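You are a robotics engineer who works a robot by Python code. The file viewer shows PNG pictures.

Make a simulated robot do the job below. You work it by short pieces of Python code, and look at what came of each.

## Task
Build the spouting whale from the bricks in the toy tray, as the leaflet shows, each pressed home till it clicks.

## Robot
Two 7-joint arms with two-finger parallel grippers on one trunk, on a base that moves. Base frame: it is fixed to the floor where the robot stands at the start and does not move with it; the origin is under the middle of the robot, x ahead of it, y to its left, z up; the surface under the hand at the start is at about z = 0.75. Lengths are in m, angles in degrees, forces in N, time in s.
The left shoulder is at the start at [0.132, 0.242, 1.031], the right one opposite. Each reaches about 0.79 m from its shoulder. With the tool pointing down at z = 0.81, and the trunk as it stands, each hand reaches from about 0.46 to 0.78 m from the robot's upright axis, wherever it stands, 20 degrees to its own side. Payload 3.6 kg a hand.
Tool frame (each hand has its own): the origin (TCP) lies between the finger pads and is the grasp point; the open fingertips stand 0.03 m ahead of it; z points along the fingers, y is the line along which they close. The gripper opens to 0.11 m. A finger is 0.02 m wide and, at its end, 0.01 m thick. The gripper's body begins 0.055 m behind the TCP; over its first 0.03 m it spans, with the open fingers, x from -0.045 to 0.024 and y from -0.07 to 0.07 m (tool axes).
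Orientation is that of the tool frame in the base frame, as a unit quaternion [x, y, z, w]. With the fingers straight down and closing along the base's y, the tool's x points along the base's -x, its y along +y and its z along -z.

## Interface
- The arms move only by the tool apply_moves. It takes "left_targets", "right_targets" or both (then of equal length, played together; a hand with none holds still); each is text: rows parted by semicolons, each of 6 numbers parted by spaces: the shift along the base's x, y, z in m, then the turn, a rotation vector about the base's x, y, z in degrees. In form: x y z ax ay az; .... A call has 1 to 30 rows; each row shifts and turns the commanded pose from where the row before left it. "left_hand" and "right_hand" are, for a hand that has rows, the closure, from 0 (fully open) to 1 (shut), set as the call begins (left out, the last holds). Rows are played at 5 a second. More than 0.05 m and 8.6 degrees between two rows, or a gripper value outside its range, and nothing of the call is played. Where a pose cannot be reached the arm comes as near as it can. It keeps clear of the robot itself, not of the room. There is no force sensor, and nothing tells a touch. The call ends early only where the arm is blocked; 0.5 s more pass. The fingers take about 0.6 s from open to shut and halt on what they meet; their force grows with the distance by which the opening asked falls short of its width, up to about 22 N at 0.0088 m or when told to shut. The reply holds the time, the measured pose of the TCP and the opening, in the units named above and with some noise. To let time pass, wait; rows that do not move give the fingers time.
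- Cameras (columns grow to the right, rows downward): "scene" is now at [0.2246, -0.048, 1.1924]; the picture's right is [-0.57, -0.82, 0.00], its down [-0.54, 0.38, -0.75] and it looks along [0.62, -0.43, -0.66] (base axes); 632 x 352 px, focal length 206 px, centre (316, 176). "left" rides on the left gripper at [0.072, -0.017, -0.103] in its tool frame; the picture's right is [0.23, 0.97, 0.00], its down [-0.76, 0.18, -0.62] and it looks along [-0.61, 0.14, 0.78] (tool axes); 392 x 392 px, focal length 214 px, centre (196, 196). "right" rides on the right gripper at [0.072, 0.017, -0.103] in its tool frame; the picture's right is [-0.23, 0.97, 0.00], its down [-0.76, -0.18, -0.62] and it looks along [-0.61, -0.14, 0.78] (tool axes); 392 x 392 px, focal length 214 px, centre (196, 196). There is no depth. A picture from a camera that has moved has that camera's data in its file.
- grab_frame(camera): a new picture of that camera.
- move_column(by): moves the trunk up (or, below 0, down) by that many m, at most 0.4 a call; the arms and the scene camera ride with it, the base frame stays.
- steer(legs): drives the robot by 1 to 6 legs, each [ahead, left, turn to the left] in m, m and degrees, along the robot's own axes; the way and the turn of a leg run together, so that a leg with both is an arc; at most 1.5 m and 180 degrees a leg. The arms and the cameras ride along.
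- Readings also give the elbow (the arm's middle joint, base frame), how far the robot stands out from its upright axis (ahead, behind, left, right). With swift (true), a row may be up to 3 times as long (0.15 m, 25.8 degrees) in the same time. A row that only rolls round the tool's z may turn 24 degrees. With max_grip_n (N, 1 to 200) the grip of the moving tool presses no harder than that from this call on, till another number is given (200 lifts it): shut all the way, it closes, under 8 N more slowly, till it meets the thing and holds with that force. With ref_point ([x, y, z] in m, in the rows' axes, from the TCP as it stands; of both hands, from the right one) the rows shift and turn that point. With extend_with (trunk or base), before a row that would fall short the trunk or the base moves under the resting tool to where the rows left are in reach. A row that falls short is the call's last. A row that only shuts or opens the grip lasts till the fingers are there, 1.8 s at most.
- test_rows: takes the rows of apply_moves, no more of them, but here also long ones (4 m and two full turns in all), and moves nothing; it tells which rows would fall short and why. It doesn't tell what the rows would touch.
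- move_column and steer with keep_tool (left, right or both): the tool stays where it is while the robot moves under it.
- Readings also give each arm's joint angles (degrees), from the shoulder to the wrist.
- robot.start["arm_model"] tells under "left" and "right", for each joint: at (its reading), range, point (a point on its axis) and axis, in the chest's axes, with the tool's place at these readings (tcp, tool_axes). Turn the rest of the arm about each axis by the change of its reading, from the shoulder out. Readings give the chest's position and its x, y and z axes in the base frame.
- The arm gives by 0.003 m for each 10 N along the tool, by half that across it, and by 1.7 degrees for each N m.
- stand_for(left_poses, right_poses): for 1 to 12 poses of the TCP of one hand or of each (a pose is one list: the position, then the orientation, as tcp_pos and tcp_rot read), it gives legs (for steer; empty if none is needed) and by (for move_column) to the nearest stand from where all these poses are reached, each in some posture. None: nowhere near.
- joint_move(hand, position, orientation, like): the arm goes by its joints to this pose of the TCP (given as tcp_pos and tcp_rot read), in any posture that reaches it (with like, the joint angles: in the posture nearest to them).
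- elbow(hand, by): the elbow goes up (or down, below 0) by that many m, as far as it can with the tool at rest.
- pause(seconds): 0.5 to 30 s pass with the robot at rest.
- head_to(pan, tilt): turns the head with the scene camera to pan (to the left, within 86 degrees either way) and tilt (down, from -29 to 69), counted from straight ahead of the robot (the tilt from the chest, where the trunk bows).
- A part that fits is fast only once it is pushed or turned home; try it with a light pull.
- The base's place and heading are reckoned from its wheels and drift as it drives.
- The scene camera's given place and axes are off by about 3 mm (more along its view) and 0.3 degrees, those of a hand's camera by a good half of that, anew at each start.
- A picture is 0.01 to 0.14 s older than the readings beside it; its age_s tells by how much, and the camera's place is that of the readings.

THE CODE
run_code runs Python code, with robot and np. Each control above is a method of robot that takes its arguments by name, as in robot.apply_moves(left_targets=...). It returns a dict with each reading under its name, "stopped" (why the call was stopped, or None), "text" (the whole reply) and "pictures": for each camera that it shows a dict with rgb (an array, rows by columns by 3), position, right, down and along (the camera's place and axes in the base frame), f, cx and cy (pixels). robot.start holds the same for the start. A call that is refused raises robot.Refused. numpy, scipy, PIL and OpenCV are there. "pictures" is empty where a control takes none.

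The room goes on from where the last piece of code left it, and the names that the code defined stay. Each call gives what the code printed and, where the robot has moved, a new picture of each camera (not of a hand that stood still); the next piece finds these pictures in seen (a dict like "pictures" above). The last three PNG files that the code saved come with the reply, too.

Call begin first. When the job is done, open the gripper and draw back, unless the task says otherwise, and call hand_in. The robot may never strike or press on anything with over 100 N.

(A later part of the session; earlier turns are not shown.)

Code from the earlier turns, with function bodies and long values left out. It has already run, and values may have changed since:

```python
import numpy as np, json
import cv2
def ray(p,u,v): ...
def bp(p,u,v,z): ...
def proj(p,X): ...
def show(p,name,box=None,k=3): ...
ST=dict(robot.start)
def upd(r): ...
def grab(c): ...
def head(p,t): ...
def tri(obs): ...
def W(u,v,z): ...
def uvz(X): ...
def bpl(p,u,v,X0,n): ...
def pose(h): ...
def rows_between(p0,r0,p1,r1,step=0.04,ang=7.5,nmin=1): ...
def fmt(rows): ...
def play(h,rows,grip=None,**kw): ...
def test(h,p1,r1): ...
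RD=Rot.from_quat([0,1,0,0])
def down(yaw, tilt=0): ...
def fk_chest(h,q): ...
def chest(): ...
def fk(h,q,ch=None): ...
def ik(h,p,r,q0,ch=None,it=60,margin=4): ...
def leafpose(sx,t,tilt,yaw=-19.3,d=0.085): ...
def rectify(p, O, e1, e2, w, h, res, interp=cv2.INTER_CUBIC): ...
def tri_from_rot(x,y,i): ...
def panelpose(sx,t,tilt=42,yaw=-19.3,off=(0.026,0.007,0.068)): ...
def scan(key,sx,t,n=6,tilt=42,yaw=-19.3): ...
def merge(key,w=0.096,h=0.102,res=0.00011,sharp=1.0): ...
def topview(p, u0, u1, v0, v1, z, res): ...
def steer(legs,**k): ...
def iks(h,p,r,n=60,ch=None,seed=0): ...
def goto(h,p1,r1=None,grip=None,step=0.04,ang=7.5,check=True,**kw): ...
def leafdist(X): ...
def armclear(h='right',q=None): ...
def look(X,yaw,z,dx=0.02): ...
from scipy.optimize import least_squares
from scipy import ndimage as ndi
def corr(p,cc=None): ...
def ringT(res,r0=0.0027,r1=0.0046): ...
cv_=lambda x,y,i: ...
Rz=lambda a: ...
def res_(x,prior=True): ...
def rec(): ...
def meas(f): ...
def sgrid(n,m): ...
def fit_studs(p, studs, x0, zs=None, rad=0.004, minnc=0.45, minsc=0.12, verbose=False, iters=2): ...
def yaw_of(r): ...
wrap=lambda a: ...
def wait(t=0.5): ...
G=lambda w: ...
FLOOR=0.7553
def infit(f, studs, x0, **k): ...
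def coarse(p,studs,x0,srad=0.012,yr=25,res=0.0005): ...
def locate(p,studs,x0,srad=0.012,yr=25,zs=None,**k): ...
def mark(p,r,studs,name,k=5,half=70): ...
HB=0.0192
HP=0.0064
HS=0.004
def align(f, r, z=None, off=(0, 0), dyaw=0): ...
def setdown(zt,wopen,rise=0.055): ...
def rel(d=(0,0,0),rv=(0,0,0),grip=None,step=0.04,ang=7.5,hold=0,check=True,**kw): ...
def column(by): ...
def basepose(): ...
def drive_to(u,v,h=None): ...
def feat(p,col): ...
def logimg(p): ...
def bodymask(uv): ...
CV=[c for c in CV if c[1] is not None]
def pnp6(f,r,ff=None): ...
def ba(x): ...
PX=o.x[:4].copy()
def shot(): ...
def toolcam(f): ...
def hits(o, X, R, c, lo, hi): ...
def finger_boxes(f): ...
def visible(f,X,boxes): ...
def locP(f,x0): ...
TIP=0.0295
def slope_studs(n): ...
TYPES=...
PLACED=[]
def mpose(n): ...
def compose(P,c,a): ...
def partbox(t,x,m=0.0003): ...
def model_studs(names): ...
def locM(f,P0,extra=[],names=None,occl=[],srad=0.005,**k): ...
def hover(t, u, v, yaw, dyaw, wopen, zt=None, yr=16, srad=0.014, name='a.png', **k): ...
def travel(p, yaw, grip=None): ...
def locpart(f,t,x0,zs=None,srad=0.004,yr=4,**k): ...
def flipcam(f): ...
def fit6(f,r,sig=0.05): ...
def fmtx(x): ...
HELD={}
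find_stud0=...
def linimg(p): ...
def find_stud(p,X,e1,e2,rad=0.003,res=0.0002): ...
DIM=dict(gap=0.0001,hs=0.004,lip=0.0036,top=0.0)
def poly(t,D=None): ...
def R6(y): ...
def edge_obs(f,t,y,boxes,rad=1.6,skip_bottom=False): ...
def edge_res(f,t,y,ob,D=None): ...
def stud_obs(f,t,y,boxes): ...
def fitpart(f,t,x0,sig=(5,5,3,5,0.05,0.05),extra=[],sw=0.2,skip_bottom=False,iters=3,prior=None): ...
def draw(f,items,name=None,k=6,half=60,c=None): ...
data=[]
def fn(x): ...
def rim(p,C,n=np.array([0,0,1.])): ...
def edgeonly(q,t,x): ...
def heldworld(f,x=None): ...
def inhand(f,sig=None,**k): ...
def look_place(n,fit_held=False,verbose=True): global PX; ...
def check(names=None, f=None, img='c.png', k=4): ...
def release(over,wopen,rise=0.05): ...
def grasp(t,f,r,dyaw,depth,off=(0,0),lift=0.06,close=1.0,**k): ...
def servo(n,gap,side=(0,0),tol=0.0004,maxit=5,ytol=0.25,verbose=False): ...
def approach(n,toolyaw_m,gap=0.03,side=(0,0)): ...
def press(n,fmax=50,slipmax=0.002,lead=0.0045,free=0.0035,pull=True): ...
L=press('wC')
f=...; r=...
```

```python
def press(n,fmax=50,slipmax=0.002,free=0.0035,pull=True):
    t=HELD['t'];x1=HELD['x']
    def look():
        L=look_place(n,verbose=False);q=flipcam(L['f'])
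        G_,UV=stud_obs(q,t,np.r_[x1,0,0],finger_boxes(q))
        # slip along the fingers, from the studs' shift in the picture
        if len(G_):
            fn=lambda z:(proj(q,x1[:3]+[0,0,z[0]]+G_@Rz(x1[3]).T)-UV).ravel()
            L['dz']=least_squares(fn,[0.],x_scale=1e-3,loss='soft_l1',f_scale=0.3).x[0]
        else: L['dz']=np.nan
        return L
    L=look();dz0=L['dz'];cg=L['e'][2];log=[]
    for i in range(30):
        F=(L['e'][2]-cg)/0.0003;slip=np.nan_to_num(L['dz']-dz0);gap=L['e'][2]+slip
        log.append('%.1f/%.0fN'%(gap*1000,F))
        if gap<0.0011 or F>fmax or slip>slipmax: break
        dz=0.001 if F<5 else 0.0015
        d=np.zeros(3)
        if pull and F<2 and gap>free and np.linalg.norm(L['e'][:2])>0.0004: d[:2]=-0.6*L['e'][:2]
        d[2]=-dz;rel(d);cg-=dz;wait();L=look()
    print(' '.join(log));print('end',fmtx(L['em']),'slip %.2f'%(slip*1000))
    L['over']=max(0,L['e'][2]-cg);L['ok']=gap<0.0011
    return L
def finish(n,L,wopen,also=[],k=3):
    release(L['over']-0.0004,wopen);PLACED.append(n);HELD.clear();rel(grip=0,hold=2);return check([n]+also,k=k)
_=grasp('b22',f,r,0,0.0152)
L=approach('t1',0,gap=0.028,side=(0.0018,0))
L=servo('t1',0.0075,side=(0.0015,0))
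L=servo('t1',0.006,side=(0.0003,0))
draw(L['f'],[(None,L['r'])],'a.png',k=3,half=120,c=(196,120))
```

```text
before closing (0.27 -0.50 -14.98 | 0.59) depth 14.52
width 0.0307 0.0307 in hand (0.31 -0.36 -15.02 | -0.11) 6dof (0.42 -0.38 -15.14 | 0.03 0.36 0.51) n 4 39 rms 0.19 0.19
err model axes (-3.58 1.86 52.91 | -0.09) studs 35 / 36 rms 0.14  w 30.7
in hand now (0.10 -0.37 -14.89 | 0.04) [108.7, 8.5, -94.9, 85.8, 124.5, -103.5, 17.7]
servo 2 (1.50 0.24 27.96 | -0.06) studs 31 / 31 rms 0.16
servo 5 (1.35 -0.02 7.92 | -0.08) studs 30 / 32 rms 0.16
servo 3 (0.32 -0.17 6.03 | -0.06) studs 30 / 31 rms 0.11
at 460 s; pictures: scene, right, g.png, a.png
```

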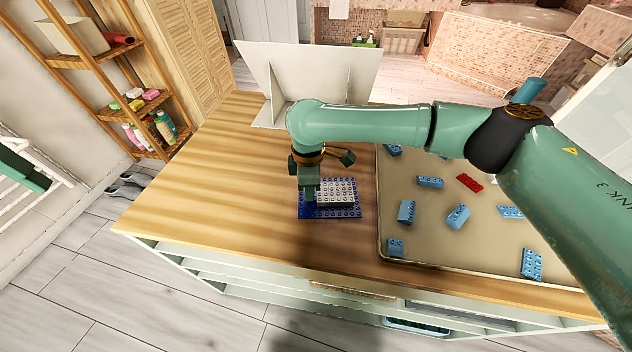

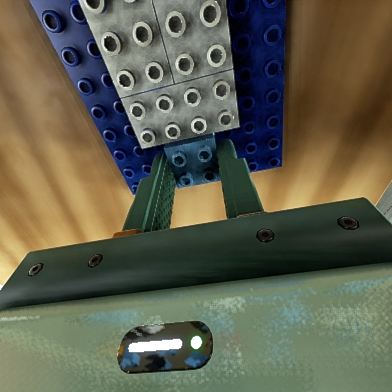

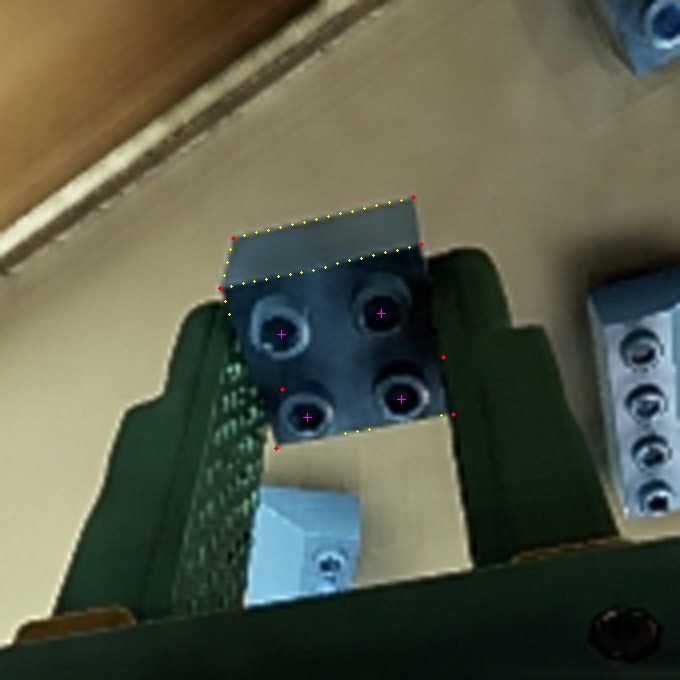

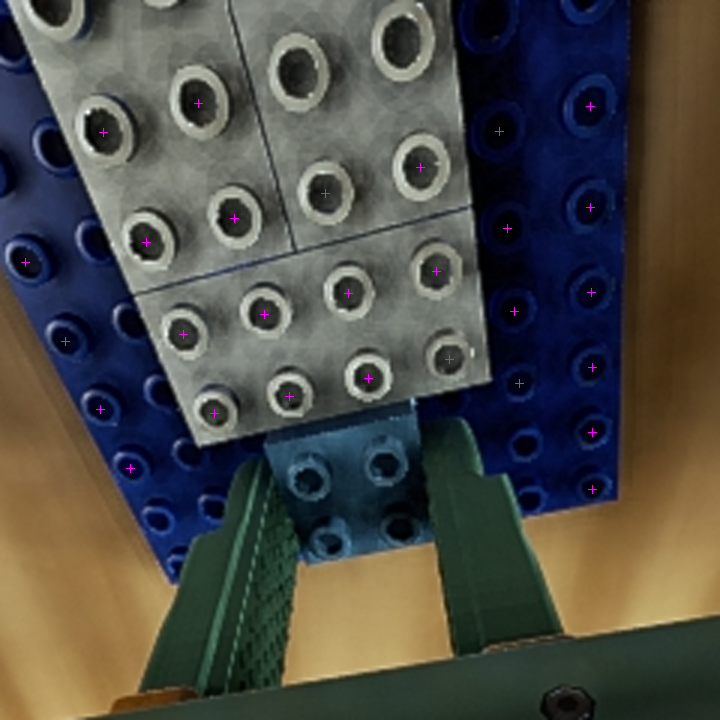

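```python
L=press('t1',fmax=35)
if L['ok']:
    finish('t1',L,0.044)
    X=W(1.042,-0.252,FLOOR+HB+HS)
    travel(np.r_[X[:2],0.88],160.7,grip=G(0.044));travel(np.r_[X[:2]+W(-0.015,0,0)[:2],0.835],160.7);wait()
    f=shot();r=locate(f,TYPES['s22'][3],np.r_[X,np.radians(70.7)],srad=0.012,yr=14,zs=0.0004);print(uvz(r['x'][:3]),np.degrees(r['x'][3]))
    a=fitpart(f,'s22',r['x'],sig=(5,5,1.5,5,.05,.05));print(fmtx(a['x']),a['ne'],a['erms'])
    im=topview(f,0.99,1.10,-0.33,-0.2,0.765,0.00016)
    show(np.hstack([draw(f,[('s22',a)],k=6,half=57),im[:684]]),'a.png',k=1)
```

```text
6.0/0N 4.9/-0N 3.7/-1N 3.0/-0N 2.4/1N 1.9/3N 1.7/6N 1.5/10N 1.2/14N -1.1/11N
end (0.52 -0.09 -1.07 | -0.14) slip -0.03
t1 height over seat -0.12 free fit (-0.40 0.08 0.76 | -0.06 0.05 0.52) studs 4 edges 22 ref 39
plate (739.10 -705.60 762.34 | -97.69)
[ 1.0462 -0.2578  0.7785] 70.68638396756218
(902.38 -589.15 778.70 | 71.04) 75 0.36320331952427165
at 479 s; pictures: scene, right, c.png, a.png
```

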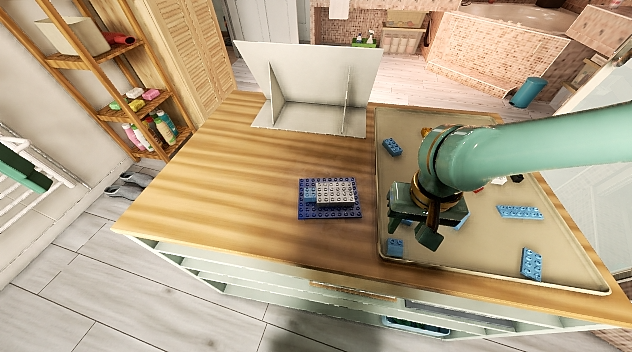

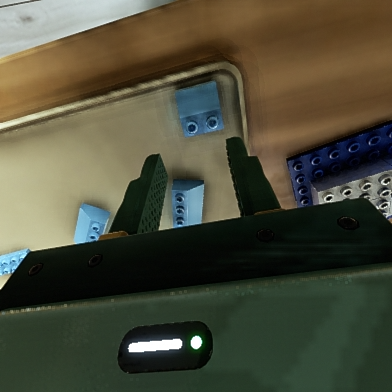

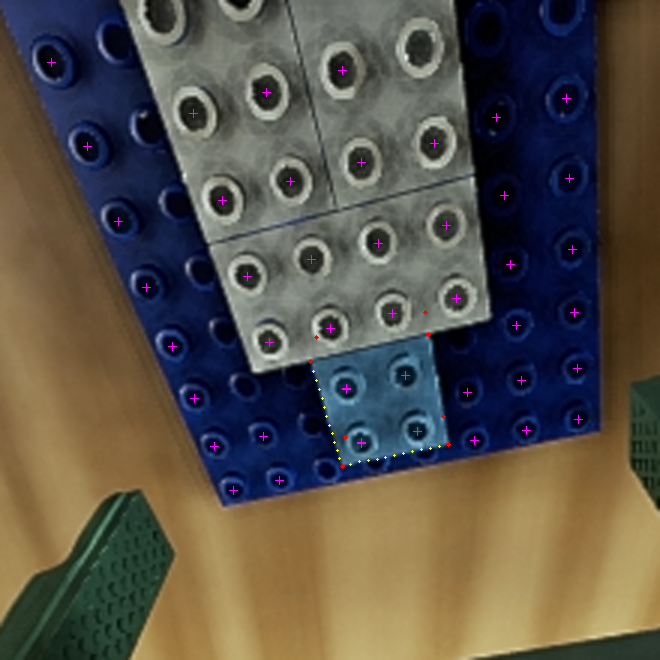

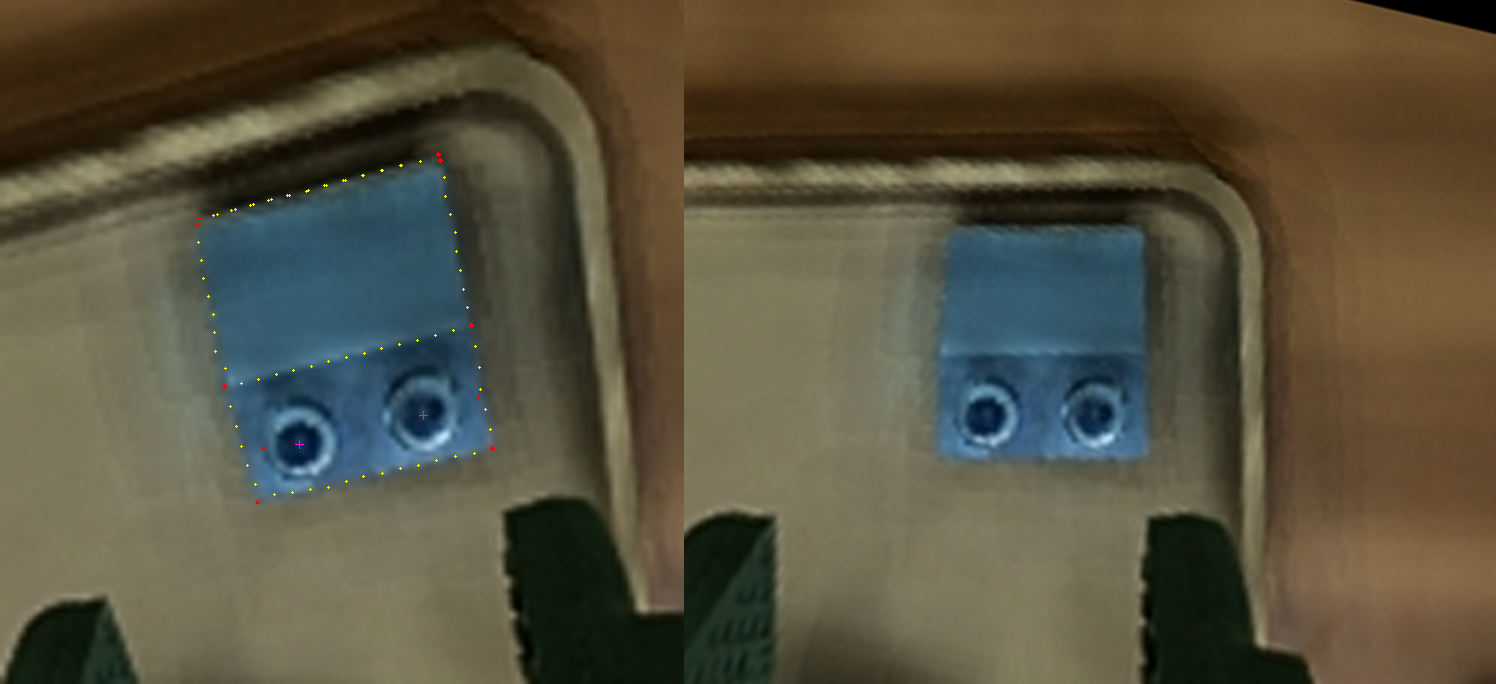

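```python
def press(n,fmax=50,slipmax=0.002,free=0.0035,pull=True):
    t=HELD['t'];x1=HELD['x']
    def look():
        L=look_place(n,verbose=False);q=flipcam(L['f'])
        G_,UV=stud_obs(q,t,np.r_[x1,0,0],finger_boxes(q))
        if len(G_) and t!='b12':
            fn=lambda z:(proj(q,x1[:3]+[0,0,z[0]]+G_@Rz(x1[3]).T)-UV).ravel()
            L['dz']=least_squares(fn,[0.],x_scale=1e-3,loss='soft_l1',f_scale=0.3).x[0]
        else: L['dz']=np.nan
        return L
    L=look();dz0=L['dz'];cg=L['e'][2];log=[];prev=None;ok=False;Fp=0
    for i in range(30):
        F=(L['e'][2]-cg)/0.0003;slip=np.nan_to_num(L['dz']-dz0);gap=L['e'][2]+slip
        log.append('%.1f/%.0fN'%(gap*1000,F))
        if ok: break
        if prev is not None and Fp>2.5 and prev-gap>0.0016 and gap<0.0012: ok=True
        if (ok and F>6) or F>fmax or slip>slipmax: break
        dz=0.001 if F<5 else 0.0015;prev=gap;Fp=F
        d=np.zeros(3)
        if pull and F<2 and gap>free and np.linalg.norm(L['e'][:2])>0.0004: d[:2]=-0.6*L['e'][:2]
        d[2]=-dz;rel(d);cg-=dz;wait();L=look()
    print(' '.join(log));print('clicked' if ok else 'NO CLICK SEEN',fmtx(L['em']),'slip %.2f'%(slip*1000))
    L['over']=max(0,L['e'][2]-cg);L['ok']=ok
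    return L
rel(grip=G(0.037),hold=3);print(ST['right_width'])
f=shot();a=fitpart(f,'s22',a['x'],sig=(5,5,1.5,5,.05,.05))
_=grasp('s22',f,a,90,0.016)
L=approach('f2',-90,gap=0.028,side=(0,0.0018))
L=servo('f2',0.0075,side=(0,0.0015))
L=servo('f2',0.006,side=(0,0.0003))
draw(L['f'],[(None,L['r'])],'a.png',k=3,half=120,c=(196,120))
```

```text
0.0366
before closing (-0.22 -0.55 -13.88 | -90.21) depth 15.62
width 0.0306 0.0306 in hand (0.34 -0.62 -14.38 | -90.07) 6dof (0.89 -0.21 -14.70 | -91.42 -1.49 -2.02) n 2 46 rms 0.36 0.21
err model axes (2.28 1.01 55.69 | -0.37) studs 29 / 29 rms 0.16  w 30.6
in hand now (-0.29 -0.38 -12.90 | -89.83) [122.5, 18.4, -110.3, 105.4, 125.6, -85.4, 105.8]
servo 2 (-0.11 1.57 27.67 | 0.00) studs 17 / 17 rms 0.15
servo 5 (0.05 1.51 8.02 | -0.12) studs 15 / 15 rms 0.17
servo 5 (0.50 0.43 5.55 | -0.08) studs 16 / 16 rms 0.12
at 504 s; pictures: scene, right, g.png, a.png
```

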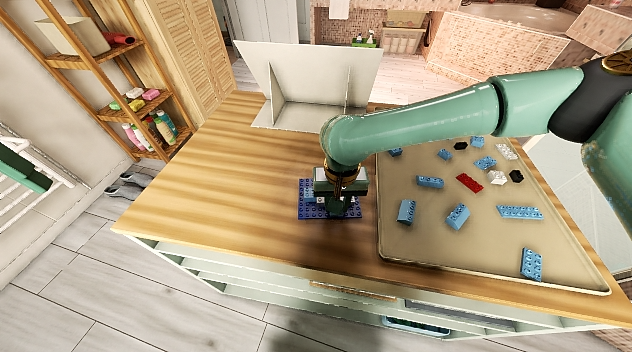

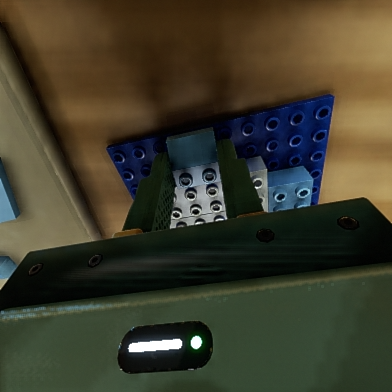

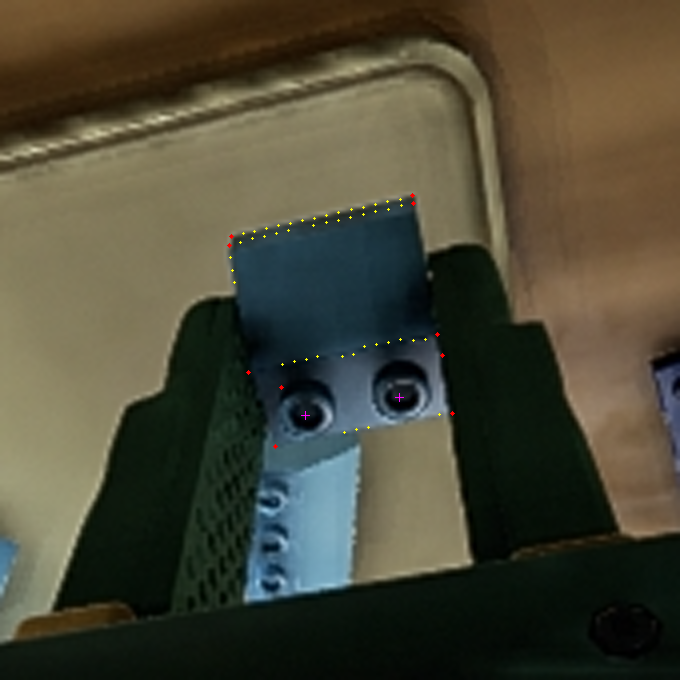

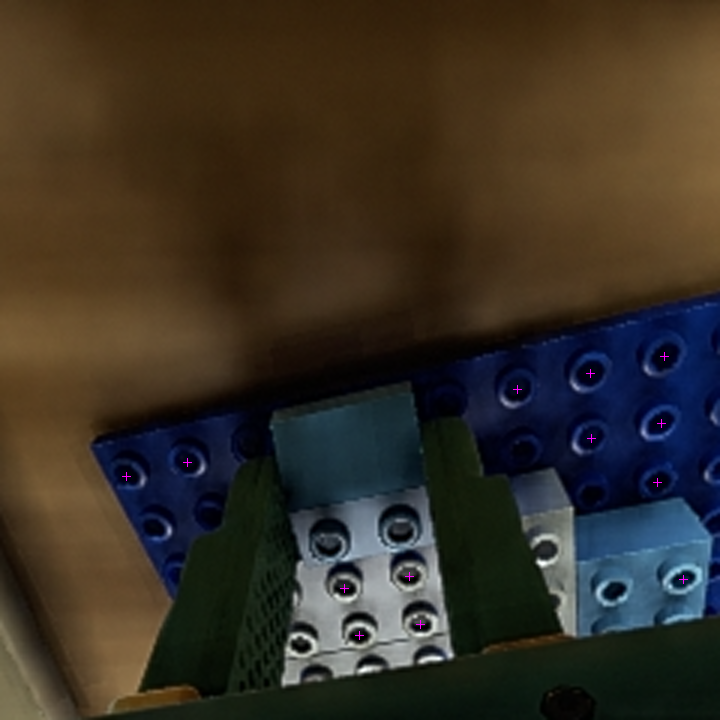

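```python
L=press('f2',fmax=32)
if L['ok']: finish('f2',L,0.044,k=4)
```

```text
5.6/0N 5.1/2N 4.3/3N 3.9/4N 3.8/7N 3.7/12N 3.8/17N 3.8/22N 3.7/27N 3.6/31N 3.6/36N
NO CLICK SEEN (0.51 0.27 3.43 | -0.19) slip 0.19
at 513 s; pictures: scene
```

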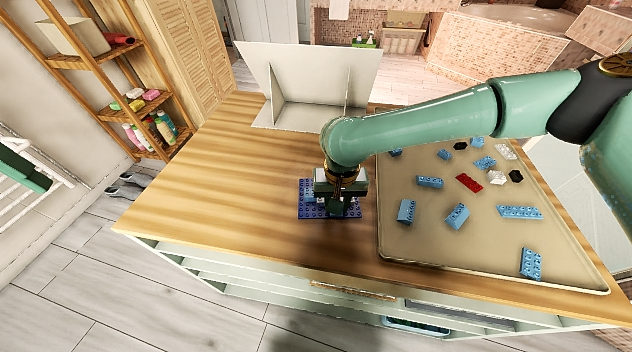

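```python
f_pressed=L['f']
rel([0,0,L['over']+0.002],step=0.003);wait()
L=look_place('f2',fit_held=True)
a,q=inhand(L['f'],sig=(5,5,3,3,5,5));print(fmtx(a['y']))
br=lambda f:dict(f,rgb=(255*(f['rgb']/255.)**0.6).astype(np.uint8))
T=compose(L['r']['x'],*mpose('f2'));T[2]+=L['e'][2]
show(np.hstack([draw(br(f_pressed),[],k=8,half=58,c=(196,165)),draw(br(L['f']),[('s22',dict(x=T))],k=8,half=58,c=(196,165))]),'a.png',k=1)
```

```text
err model axes (1.82 3.69 10.41 | 0.75) studs 15 / 15 rms 0.39 held (-3.97 1.47 -6.49 | -89.31) w 30.6
(1.56 -0.37 -15.23 | -91.34 -3.11 -2.50)
at 515 s; pictures: scene, right, a.png
```

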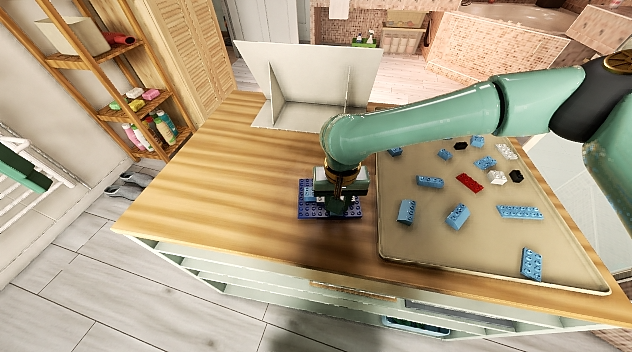

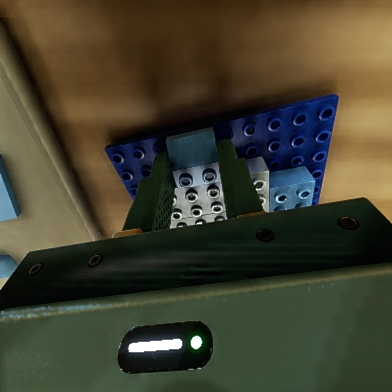

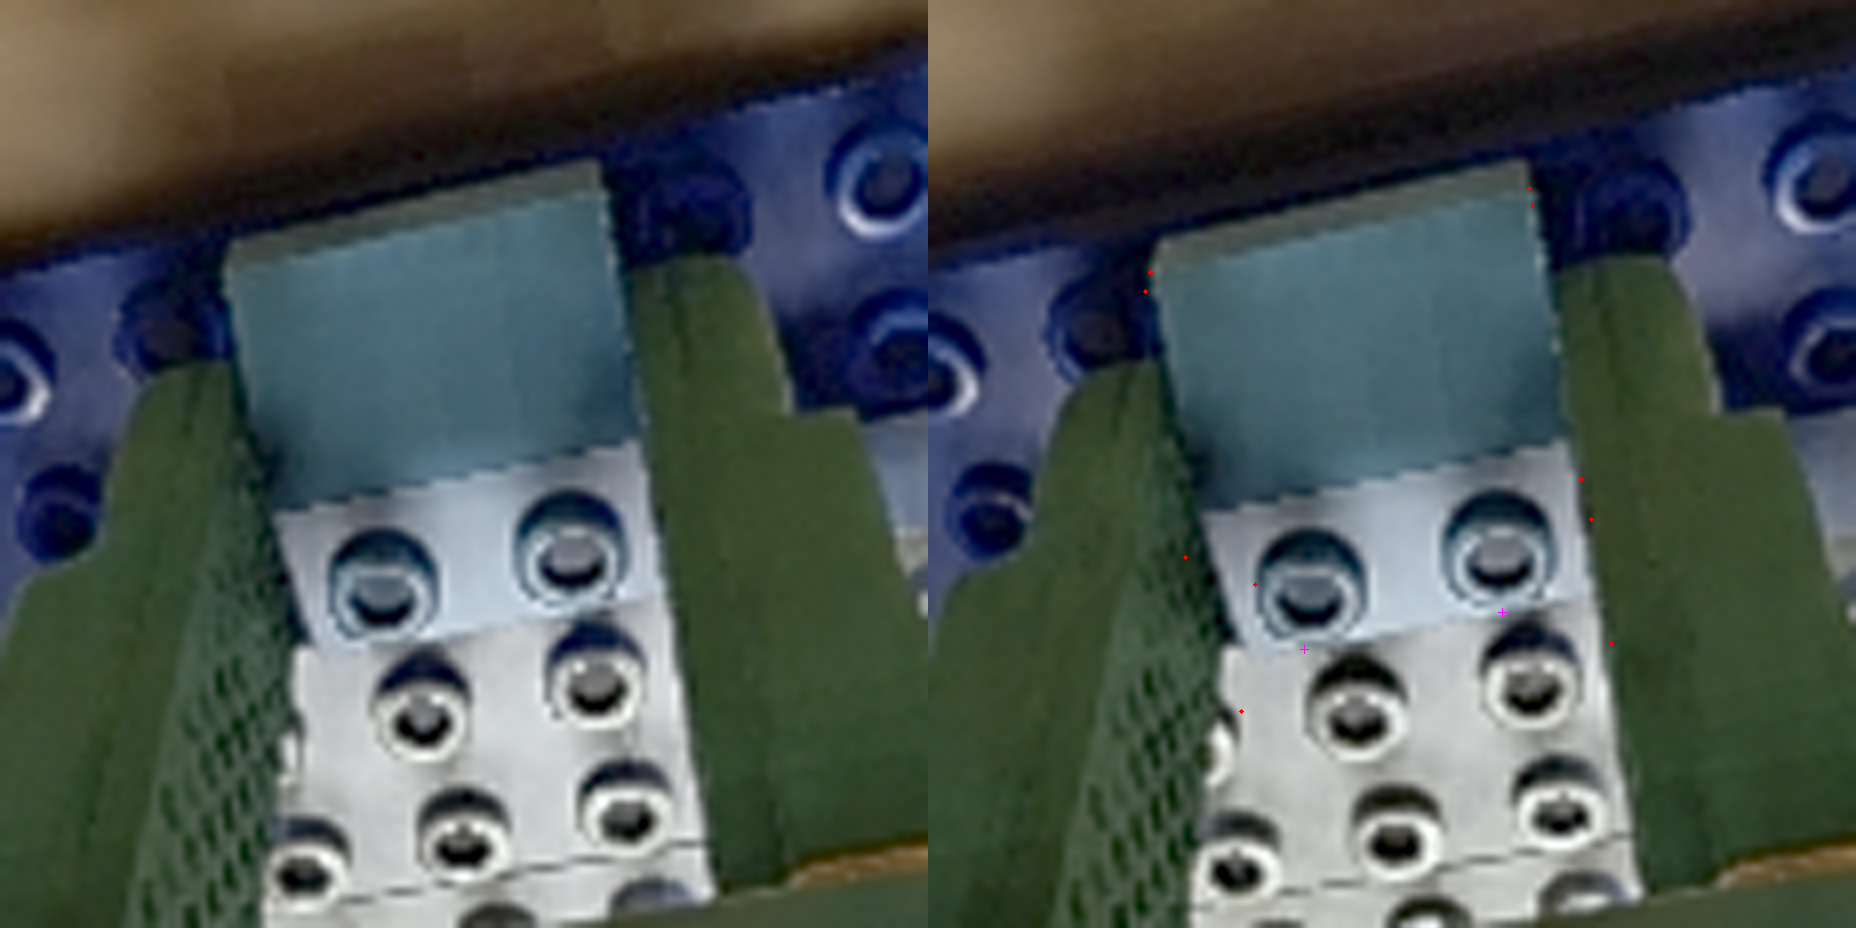

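```python
SG=dict(ri=0.00285,ro=0.00470,hs=0.0042,hd=0.0035)
if 'find_stud1' not in globals(): find_stud1=find_stud
A72=np.arange(72)*2*np.pi/72;N72=np.c_[np.cos(A72),np.sin(A72)]
def stud_curves(sh,S):
    # sh: shift in the top plane per unit depth (toward the camera)
    P_=[N72*S['ri'],N72*S['ro']];N_=[N72,N72];W_=[np.full(72,S['ri']),np.full(72,S['ro'])*0.8]
    b=N72*S['ro']+sh*S['hs'];m=np.linalg.norm(b,axis=1)>S['ro']+0.0005;m&=(N72@sh)>0
    P_.append(b[m]);N_.append(N72[m]);W_.append(np.full(m.sum(),S['ro']*0.5))
    b=N72*S['ri']+sh*S['hd'];m=np.linalg.norm(b,axis=1)<S['ri']-0.0005
    P_.append(b[m]);N_.append(N72[m]);W_.append(np.full(m.sum(),S['ri']*0.5))
    return np.vstack(P_),np.vstack(N_),np.concatenate(W_)
def gimg(p):
    if 'Gi' not in p: p['Gi']=np.sqrt(linimg(p)+6).astype(np.float32)
    return p['Gi']
def stud_score(p,X,e1,e2,rad,S=None,res=0.0002):
    S=S or SG;n=np.cross(e1,e2);c=p['position']-X;sh=np.array([c@e1,c@e2])/(c@n)
    P_,N_,W_=stud_curves(sh,S);h=int(np.abs(P_).max()/res)+2;m=int(rad/res)+1;g=np.arange(-h-m,h+m+1)*res
    uv=(proj(p,X+g[None,:,None]*e1+g[:,None,None]*e2)-0.5).astype(np.float32)
    if uv.min()<-4 or uv.max()>395: return None
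    a=cv2.remap(gimg(p),uv[...,0],uv[...,1],cv2.INTER_CUBIC,borderMode=cv2.BORDER_REPLICATE)
    gx=ndi.gaussian_filter(a,1.0,order=(0,1));gy=ndi.gaussian_filter(a,1.0,order=(1,0));mg=np.hypot(gx,gy)
    nm=(mg+1e-6)*(1+mg/(3*mg.mean()+1e-6))*mg.mean()+1e-9
    T=np.zeros((2,2*h+1,2*h+1),np.float32);q=P_/res+h;i0=np.floor(q).astype(int);fr=q-i0
    c2=np.stack([N_[:,0]**2-N_[:,1]**2,2*N_[:,0]*N_[:,1]])*W_/W_.sum()
    for dx in(0,1):
        for dy in(0,1):
            w=(fr[:,0] if dx else 1-fr[:,0])*(fr[:,1] if dy else 1-fr[:,1])
            for k in(0,1): np.add.at(T[k],(i0[:,1]+dy,i0[:,0]+dx),c2[k]*w)
    sc=cv2.matchTemplate(((gx*gx-gy*gy)/nm).astype(np.float32),T[0],cv2.TM_CCORR)+cv2.matchTemplate((2*gx*gy/nm).astype(np.float32),T[1],cv2.TM_CCORR)
    return sc,m,res
def find_stud2(p,X,e1,e2,rad=0.003,res=0.0002,S=None):
    o=stud_score(p,X,e1,e2,rad,S)
    if o is None: return None
    sc,m,res=o;iy,ix=np.unravel_index(np.argmax(sc),sc.shape)
    if min(iy,ix)==0 or max(iy,ix)==2*m: return None
    sub=lambda a,b,c: 0.5*(a-c)/(a-2*b+c)
    dx=(ix-m+sub(*sc[iy,ix-1:ix+2]))*res;dy=(iy-m+sub(*sc[iy-1:iy+2,ix]))*res
    return proj(p,X+dx*e1+dy*e2),float(sc[iy,ix]),float(sc[iy,ix])
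# tune the stud's shape on sharp views
tests=[]
for q,r in data[:4]: tests+=[(q,r['x'][:3]+Rz(r['x'][3])@g) for g in r['G']]
for c in (CV[0],CV[5],CV[9]): tests+=[(c[0],c[1]['x'][:3]+Rz(c[1]['x'][3])@g) for g in c[1]['G'][::4]]
rr=L['r'];tests+=[(L['f'],rr['x'][:3]+Rz(rr['x'][3])@g) for g in rr['G']]*2
E1,E2=np.eye(3)[:2]
def tot(S): 
    v=[stud_score(p,X,E1,E2,0.002,S) for p,X in tests];return np.mean([a[0].max() for a in v if a])
for k,vals in dict(ri=[2.6,2.7,2.8,2.9,3.0,3.1],ro=[4.4,4.5,4.6,4.7,4.8,4.9],hs=[3.4,3.8,4.2,4.6,5.0],hd=[1.5,2,2.5,3,3.5,4,4.5]).items():
    v=[tot(dict(SG,**{k:x/1000})) for x in vals];SG[k]=vals[int(np.argmax(v))]/1000;print(k,np.round(v,3),SG[k])
```

```text
ri [1.105 1.121 1.129 1.123 1.107 1.078] 0.0028
ro [1.118 1.136 1.144 1.129 1.096 1.047] 0.0046
hs [1.121 1.136 1.144 1.141 1.132] 0.004200000000000001
hd [1.179 1.165 1.15  1.145 1.144 1.142 1.14 ] 0.0015
at 515 s; pictures: none, as the robot has not moved
```

```python
vals=[0.8,1.0,1.2,1.4,1.6,1.8];v=[tot(dict(SG,hd=x/1000)) for x in vals];SG['hd']=vals[int(np.argmax(v))]/1000;SG['ro']=0.00458;SG['ri']=0.00282;print(np.round(v,3),SG)
DIM['lip']=0.0055
for nm,fs in(('disc',find_stud0),('edge',find_stud1),('curves',find_stud2)):
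    find_stud=fs;print('--',nm)
    for c in (CV[0],CV[3],CV[7]):
        r=fit_studs(c[0],c[1]['G'],c[1]['x'],minnc=0.5,rad=0.002);print('  plate',fmtx(r['x']),r['n'],r['rms'].round(3))
    for q,a in data[:3:2]:
        r=fit_studs(q,a['G'],a['x'],minnc=0.5,rad=0.002);print('  white',fmtx(r['x']-a['x']),r['n'],r['rms'].round(3))
    for ff in (f_pressed,L['f']):
        r=locM(ff,PX,extra=[partbox('s22',heldworld(ff),0.001)]);print('  glare',fmtx(np.r_[Rz(-r['x'][3])@(ff['p']-r['x'][:3]),r['x'][3]]),r['n'],r['rms'].round(3))
    for ff in (HELD['f0'],HELD['f'],f_pressed):
        q=flipcam(ff);G_,UV=stud_obs(q,'s22',np.r_[HELD['x'],0,0],[]);print('  held studs',UV.round(2).ravel())
```

```text
[1.187 1.186 1.185 1.181 1.177 1.171] {'ri': 0.00282, 'ro': 0.00458, 'hs': 0.004200000000000001, 'hd': 0.0008}
-- disc
  plate (741.43 -703.51 761.14 | -98.00) 68 0.135
  plate (740.39 -701.12 761.71 | -97.99) 64 0.103
  plate (737.88 -703.09 759.63 | -98.02) 69 0.14
  white (-0.03 -0.01 0.30 | 0.00) 8 0.039
  white (0.10 -0.14 0.16 | 0.06) 8 0.041
  glare (-15.01 48.30 36.19 | -97.45) 15 0.157
  glare (-15.64 47.58 35.93 | -97.74) 15 0.41
  held studs [209.11 177.7 ]
  held studs [209.4  177.89 185.62 182.29]
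  held studs [209.49 178.17 185.72 182.79]
-- edge
  plate (741.36 -703.48 761.01 | -98.03) 68 0.158
  plate (740.36 -701.07 761.72 | -98.00) 64 0.123
  plate (737.83 -703.09 759.56 | -98.02) 69 0.133
  white (-0.03 0.02 0.16 | -0.02) 8 0.05
  white (0.01 -0.11 0.28 | -0.01) 8 0.047
  glare (-14.98 48.37 36.26 | -97.48) 15 0.15
  glare (-15.62 47.71 36.10 | -97.77) 15 0.391
  held studs [209.37 177.48]
  held studs [209.61 177.59 185.71 182.05]
  held studs [209.55 177.67 185.82 182.3 ]
-- curves
  plate (741.42 -703.50 760.89 | -98.04) 68 0.124
  plate (740.39 -701.11 761.52 | -98.01) 64 0.111
  plate (737.89 -703.09 759.37 | -98.03) 69 0.126
  white (0.07 -0.01 -0.16 | 0.01) 8 0.038
  white (0.06 -0.16 0.26 | -0.04) 8 0.052
  glare (-14.99 48.27 36.32 | -97.55) 15 0.138
  glare (-15.61 47.62 36.03 | -97.79) 15 0.347
  held studs [209.27 177.46 185.34 182.02]
  held studs [209.44 177.68 185.42 182.03]
  held studs [209.53 177.84 185.77 182.38]
at 515 s; pictures: none, as the robot has not moved
```

```python
find_stud=find_stud2
def model6(f,extra=[]):
    r=locM(f,PX,extra=extra)
    fn=lambda y:(proj(f,y[:3]+r['G']@R6(y).T)-r['UV']).ravel()/0.15
    o=least_squares(fn,np.r_[r['x'],0,0],x_scale=1e-3,loss='soft_l1');return o.x,np.sqrt(np.mean(o.fun**2))*0.15,r
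for ff in (f_pressed,L['f'],shot()):
    y,e,r=model6(ff,[partbox('s22',heldworld(ff),0.001)]);print(fmtx(y),e.round(2),'tool',ff['p'],ff['tcp'][0],'tool in model',R6(y).T@(ff['p']-y[:3])*1000)
head(0,55);S_=grab('scene');c=proj(S_,PX[:3]).astype(int);show(S_,'a.png',(c[0]-60,c[1]-45,c[0]+60,c[1]+45),8)
```

```text
(738.02 -704.58 759.77 | -97.51 -0.08 -0.08) 0.14 tool [ 0.7879 -0.696   0.7961] [ 0.7886 -0.6964  0.7963] tool in model [-14.9296  48.2541  36.4085]
(740.34 -703.87 764.95 | -97.79 2.14 0.00) 0.11 tool [ 0.7894 -0.6949  0.8022] [ 0.7884 -0.695   0.8015] tool in model [-15.5772  48.7855  35.4788]
(740.34 -703.87 764.94 | -97.80 2.15 0.01) 0.11 tool [ 0.7894 -0.6949  0.8022] [ 0.7884 -0.695   0.8015] tool in model [-15.5912  48.7846  35.4748]
at 516 s; pictures: scene, a.png
```

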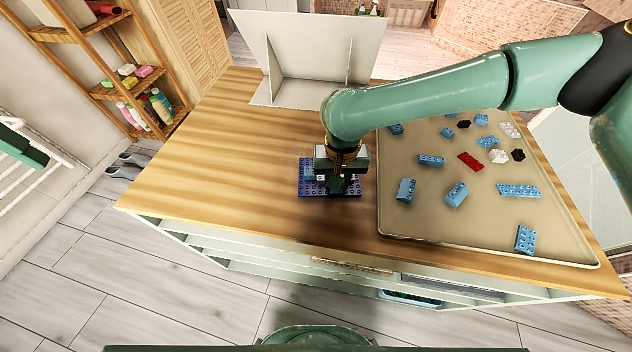

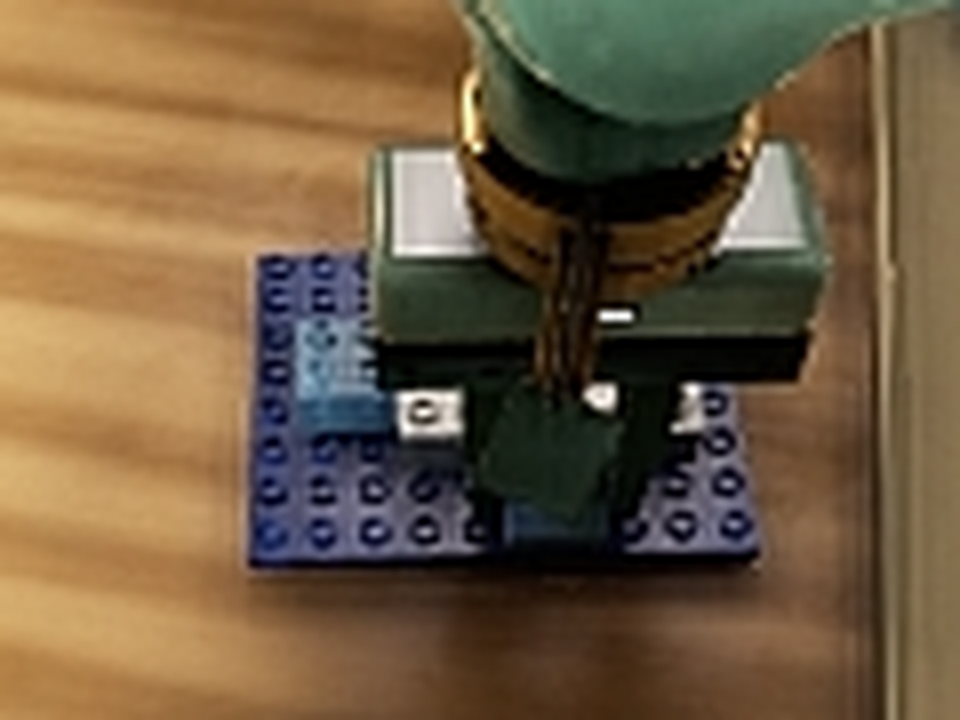

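```python
y,e,r=model6(f_pressed,[partbox('s22',heldworld(f_pressed),0.001)])
c,a_=mpose('f2');S=c+TYPES['s22'][3]@Rz(a_).T
for g in (0,0.0015,0.003): print(g,proj(f_pressed,y[:3]+(S+[0,0,g])@R6(y).T).round(2).ravel())
for i in range(6):
    rel([0,0,-0.001]);wait();ff=shot();y,e,r=model6(ff,[partbox('s22',heldworld(ff),0.001)]);print(fmtx(y),e.round(2),'tool in model',R6(y).T@(ff['p']-y[:3])*1000)
```

```text
0 [208.17 174.91 185.01 179.49]
0.0015 [208.27 176.15 184.92 180.74]
0.003 [208.37 177.41 184.82 182.02]
(740.19 -704.02 762.66 | -97.83 0.98 0.02) 0.14 tool in model [-15.6077  48.1641  35.4942]
(740.51 -703.44 760.49 | -97.83 1.16 -0.05) 0.12 tool in model [-15.5989  48.1869  35.5613]
(740.30 -703.70 760.50 | -97.67 0.35 -0.09) 0.12 tool in model [-15.5537  47.7516  35.7644]
(740.35 -703.75 760.52 | -97.74 0.16 -0.06) 0.12 tool in model [-15.5501  47.6335  35.7733]
(740.30 -703.85 760.40 | -97.75 0.41 -0.06) 0.13 tool in model [-15.5499  47.768   35.5668]
(740.25 -703.80 760.41 | -97.76 0.29 -0.06) 0.14 tool in model [-15.55    47.7283  35.4744]
at 522 s; pictures: scene, right
```

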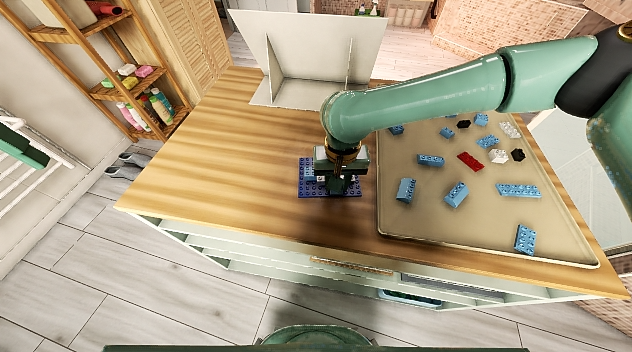

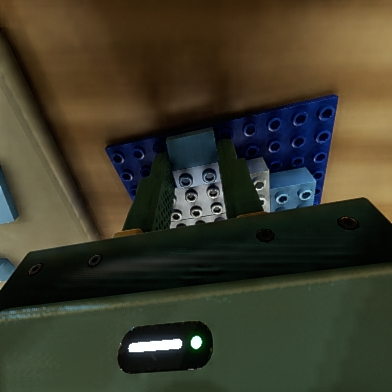

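```python
L=press('f2',fmax=30,pull=False)
if L['ok']: finish('f2',L,0.044,k=4)
```

```text
2.6/0N 2.4/3N 2.4/6N 0.9/6N -0.5/6N -0.5/11N -0.5/16N -0.6/21N -0.7/26N -0.7/28N -1.1/31N
NO CLICK SEEN (-0.20 -0.52 -2.22 | 0.07) slip 1.14
at 531 s; pictures: scene, right
```

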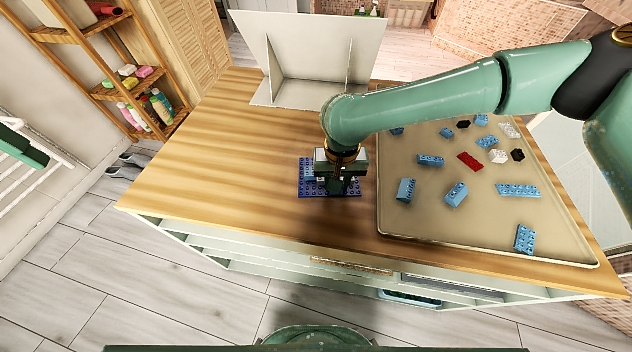

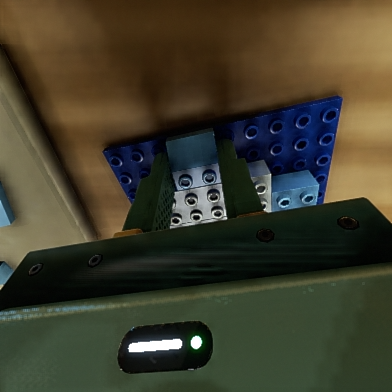

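```python
def press(n,fmax=50,slipmax=0.002,free=0.0035,pull=True,retry=2):
    t=HELD['t'];x1=HELD['x']
    def look():
        L=look_place(n,verbose=False);q=flipcam(L['f'])
        G_,UV=stud_obs(q,t,np.r_[x1,0,0],finger_boxes(q))
        if len(G_) and t!='b12':
            fn=lambda z:(proj(q,x1[:3]+[0,0,z[0]]+G_@Rz(x1[3]).T)-UV).ravel()
            L['dz']=least_squares(fn,[0.],x_scale=1e-3,loss='soft_l1',f_scale=0.3).x[0]
        else: L['dz']=np.nan
        return L
    L=look();dz0=L['dz'];cg=L['e'][2];log=[];top=None;ok=False;stuck=False
    for i in range(32):
        F=(L['e'][2]-cg)/0.0003;slip=np.nan_to_num(L['dz']-dz0);gap=L['e'][2]+slip
        log.append('%.1f/%.0fN'%(gap*1000,F)+('(%.1f,%.1f)'%tuple(L['em'][:2]*1000) if F<9 else ''))
        if F>3 and top is None: top=gap
        if top is not None and top-gap>0.0021 and gap<0.0012: ok=True
        if F>8 and gap>0.0036: stuck=True
        if (ok and F>7) or F>fmax or slip>slipmax or stuck: break
        dz=0.001 if F<5 else 0.0015
        d=np.zeros(3)
        if pull and F<2 and gap>free and np.linalg.norm(L['e'][:2])>0.0004: d[:2]=-0.6*L['e'][:2]
        d[2]=-dz;rel(d);cg-=dz;wait();L=look()
    print(' '.join(log));print('clicked' if ok else 'ON STUD TOPS' if stuck else 'NO CLICK SEEN',fmtx(L['em']),'slip %.2f'%(slip*1000))
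    L['over']=max(0,L['e'][2]-cg);L['ok']=ok;L['stuck']=stuck
    if stuck and retry:
        e=L['e'];rel([0,0,L['over']+0.0005],step=0.003);wait();rel(np.r_[-0.7*e[:2],0]);wait()
        return press(n,fmax,slipmax,free,pull,retry-1)
    return L
L['over']=0.0105
finish('f2',L,0.044,k=4)
```

```text
f2 height over seat 0.14 free fit (-0.19 -0.61 -1.58 | 0.32 1.51 -0.67) studs 2 edges 32 ref 39
plate (740.47 -703.25 760.04 | -97.91)
at 538 s; pictures: scene, right, c.png
```

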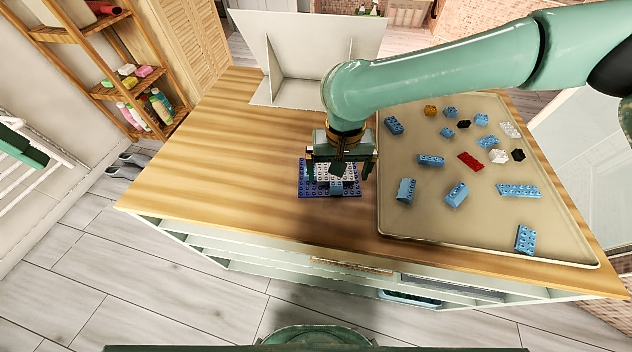

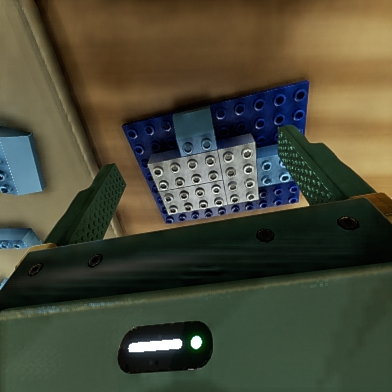

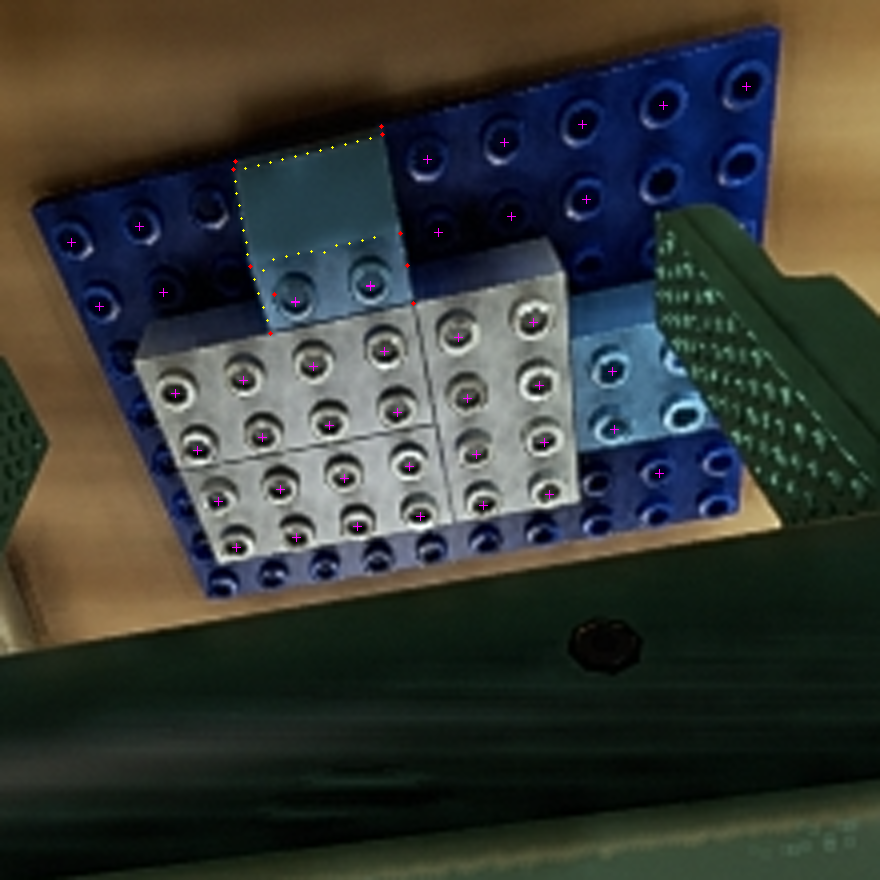

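```python
YH=-0.00028
def inhand(f,sig=None,**k):
    q=flipcam(f);t=HELD['t'];pr=HELD['x'].copy();pr[1]=YH;pr[3]=np.round(pr[3]/(np.pi/2))*np.pi/2
    r=fitpart(q,t,HELD['x'],sig=sig or (1.5,0.06,0.4,0.08,0.05,0.05),sw=0.25,prior=pr,**k);return r,q
def hover(t,u,v,yaw,dyaw,wopen,zt=None,yr=16,srad=0.014,name='a.png',**k):
    nx,ny,h,S=TYPES[t];X=W(u,v,FLOOR+h*HP+HS);zt=zt or 0.838
    top=max([0]+[mpose(k_)[0][2] for k_ in PLACED])+PX[2];zs=max(0.87,top+0.06)
    far=np.linalg.norm(pose('right')[0][:2]-X[:2])>0.06
    if far and pose('right')[0][2]<zs: rel([0,0,zs-pose('right')[0][2]])
    if far: travel(np.r_[X[:2],zs],yaw+dyaw,grip=G(wopen))
    travel(np.r_[X[:2],zt],yaw+dyaw,grip=G(wopen));wait()
    f=shot();sc,x=coarse(f,S,np.r_[X,np.radians(yaw)],srad,yr)
    r=fitpart(f,t,x,sig=(5,5,1.2,5,.05,.05))
    print(t,'uvz',uvz(r['x'][:3]),'yaw %.1f'%np.degrees(r['x'][3]),'n',r['n'],r['ne'],'rms %.2f %.2f'%(r['rms'],r['erms']),'sc %.2f'%sc,ST['right_joint angles'])
    if name: draw(f,[(t,r)],name,k=3,half=110)
    return f,r
f,r=hover('s22',0.712,-0.08,209.7,-90,0.046,srad=0.01)
```

```text
s22 uvz [ 0.7133 -0.0796  0.7791] yaw 203.6 n 2 59 rms 0.24 0.32 sc 0.60 [110.3, 31.4, -110.9, 34.3, 138.0, -98.6, 82.2]
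at 542 s; pictures: scene, right, a.png
```

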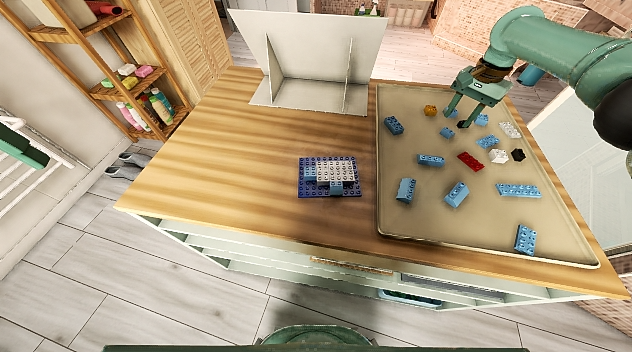

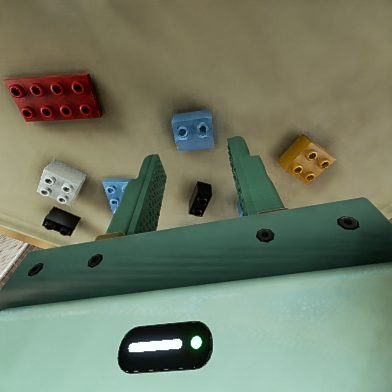

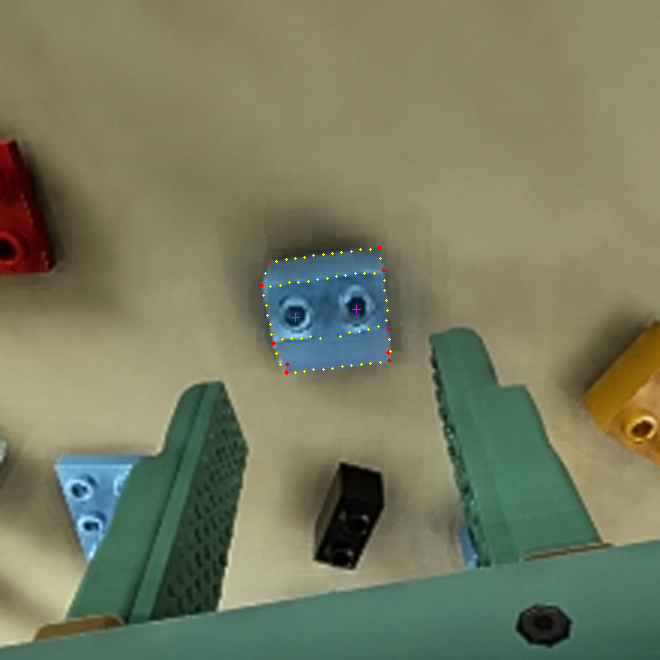

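```python
def grasp(t,f,r,dyaw,depth,off=(0,0),lift=0.06,close=1.0,**k):
    def again(r):
        f=shot();x=r['x']
        if t!='b12':
            r0=fit_studs(f,TYPES[t][3][visible(f,x[:3]+TYPES[t][3]@Rz(x[3]).T,finger_boxes(f))],x,zs=0.0008,rad=0.0035)
            if r0 is not None and np.linalg.norm(r0['x'][:3]-x[:3])<0.005: x=r0['x']
        a=fitpart(f,t,x,sig=(5,5,1.5,5,0.05,0.05),iters=4 if t=='b12' else 3);return f,a
    align(f,r,off=off,dyaw=dyaw);wait()
    f,r=again(r)
    align(f,r,z=r['x'][2]+TIP-depth+0.004,off=off,dyaw=dyaw);wait()
    f,r=again(r)
    align(f,r,z=r['x'][2]+TIP-depth,off=off,dyaw=dyaw);wait()
    f,r=again(r)
    Rf=(f['R']*RD.inv());x=np.r_[Rf.inv().apply(r['x'][:3]-f['p']),np.radians(wrap(np.degrees(r['x'][3])-yaw_of(f['R'])))]
    print('before closing',fmtx(x),'depth %.2f'%((x[2]+TIP)*1000),'rms %.2f %.2f'%(r['rms'],r['erms']))
    assert abs(x[1])<0.002 and abs(x[2]+TIP-depth)<0.002
    rel(grip=close,hold=3);w=ST['right_width']
    HELD.update(t=t,x=x.copy(),x0=x.copy(),f0=f)
    HELD['x'][1]=YH;HELD['x'][3]=np.radians(-dyaw)
    rel([0,0,0.004]);rel([0,0,lift-0.004],step=0.015);wait()
    f2=shot();a,q=inhand(f2);b,_=inhand(f2,sig=(5,5,3,3,5,5));HELD['x']=a['x'];HELD['f']=f2
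    print('width',w,f2['w'],'in hand',fmtx(a['x']),'6dof',fmtx(b['y']),'n',a['n'],a['ne'],'rms %.2f %.2f'%(a['rms'],a['erms']))
    return draw(q,[(t,a)],'g.png',k=4,half=75,c=(196,160))
_=grasp('s22',f,r,-90,0.016)
L=approach('f1',-90,gap=0.028,side=(0,-0.0018))
L=servo('f1',0.008,side=(0,-0.0015))
L=servo('f1',0.0065,side=(0,-0.0003))
draw(L['f'],[(None,L['r'])],'a.png',k=3,half=120,c=(196,120))
```

```text
before closing (-0.28 -0.73 -13.71 | 89.88) depth 15.79 rms 0.32 0.36
width 0.0308 0.0308 in hand (-0.28 -0.29 -13.11 | 90.01) 6dof (-1.00 -0.13 -11.52 | 90.55 -0.21 -1.30) n 2 63 rms 0.27 0.42
err model axes (0.63 0.76 56.59 | 0.19) studs 40 / 40 rms 0.11  w 30.8
in hand now (-0.19 -0.25 -13.45 | 89.99) [117.4, 13.3, -108.1, 80.1, 130.6, -91.2, 88.8]
servo 1 (-0.42 -2.06 28.29 | 0.10) studs 32 / 34 rms 0.12
servo 5 (-0.28 -1.15 8.19 | 0.08) studs 29 / 32 rms 0.11
servo 1 (-0.09 -0.57 6.55 | 0.08) studs 30 / 32 rms 0.11
at 561 s; pictures: scene, right, g.png, a.png
```

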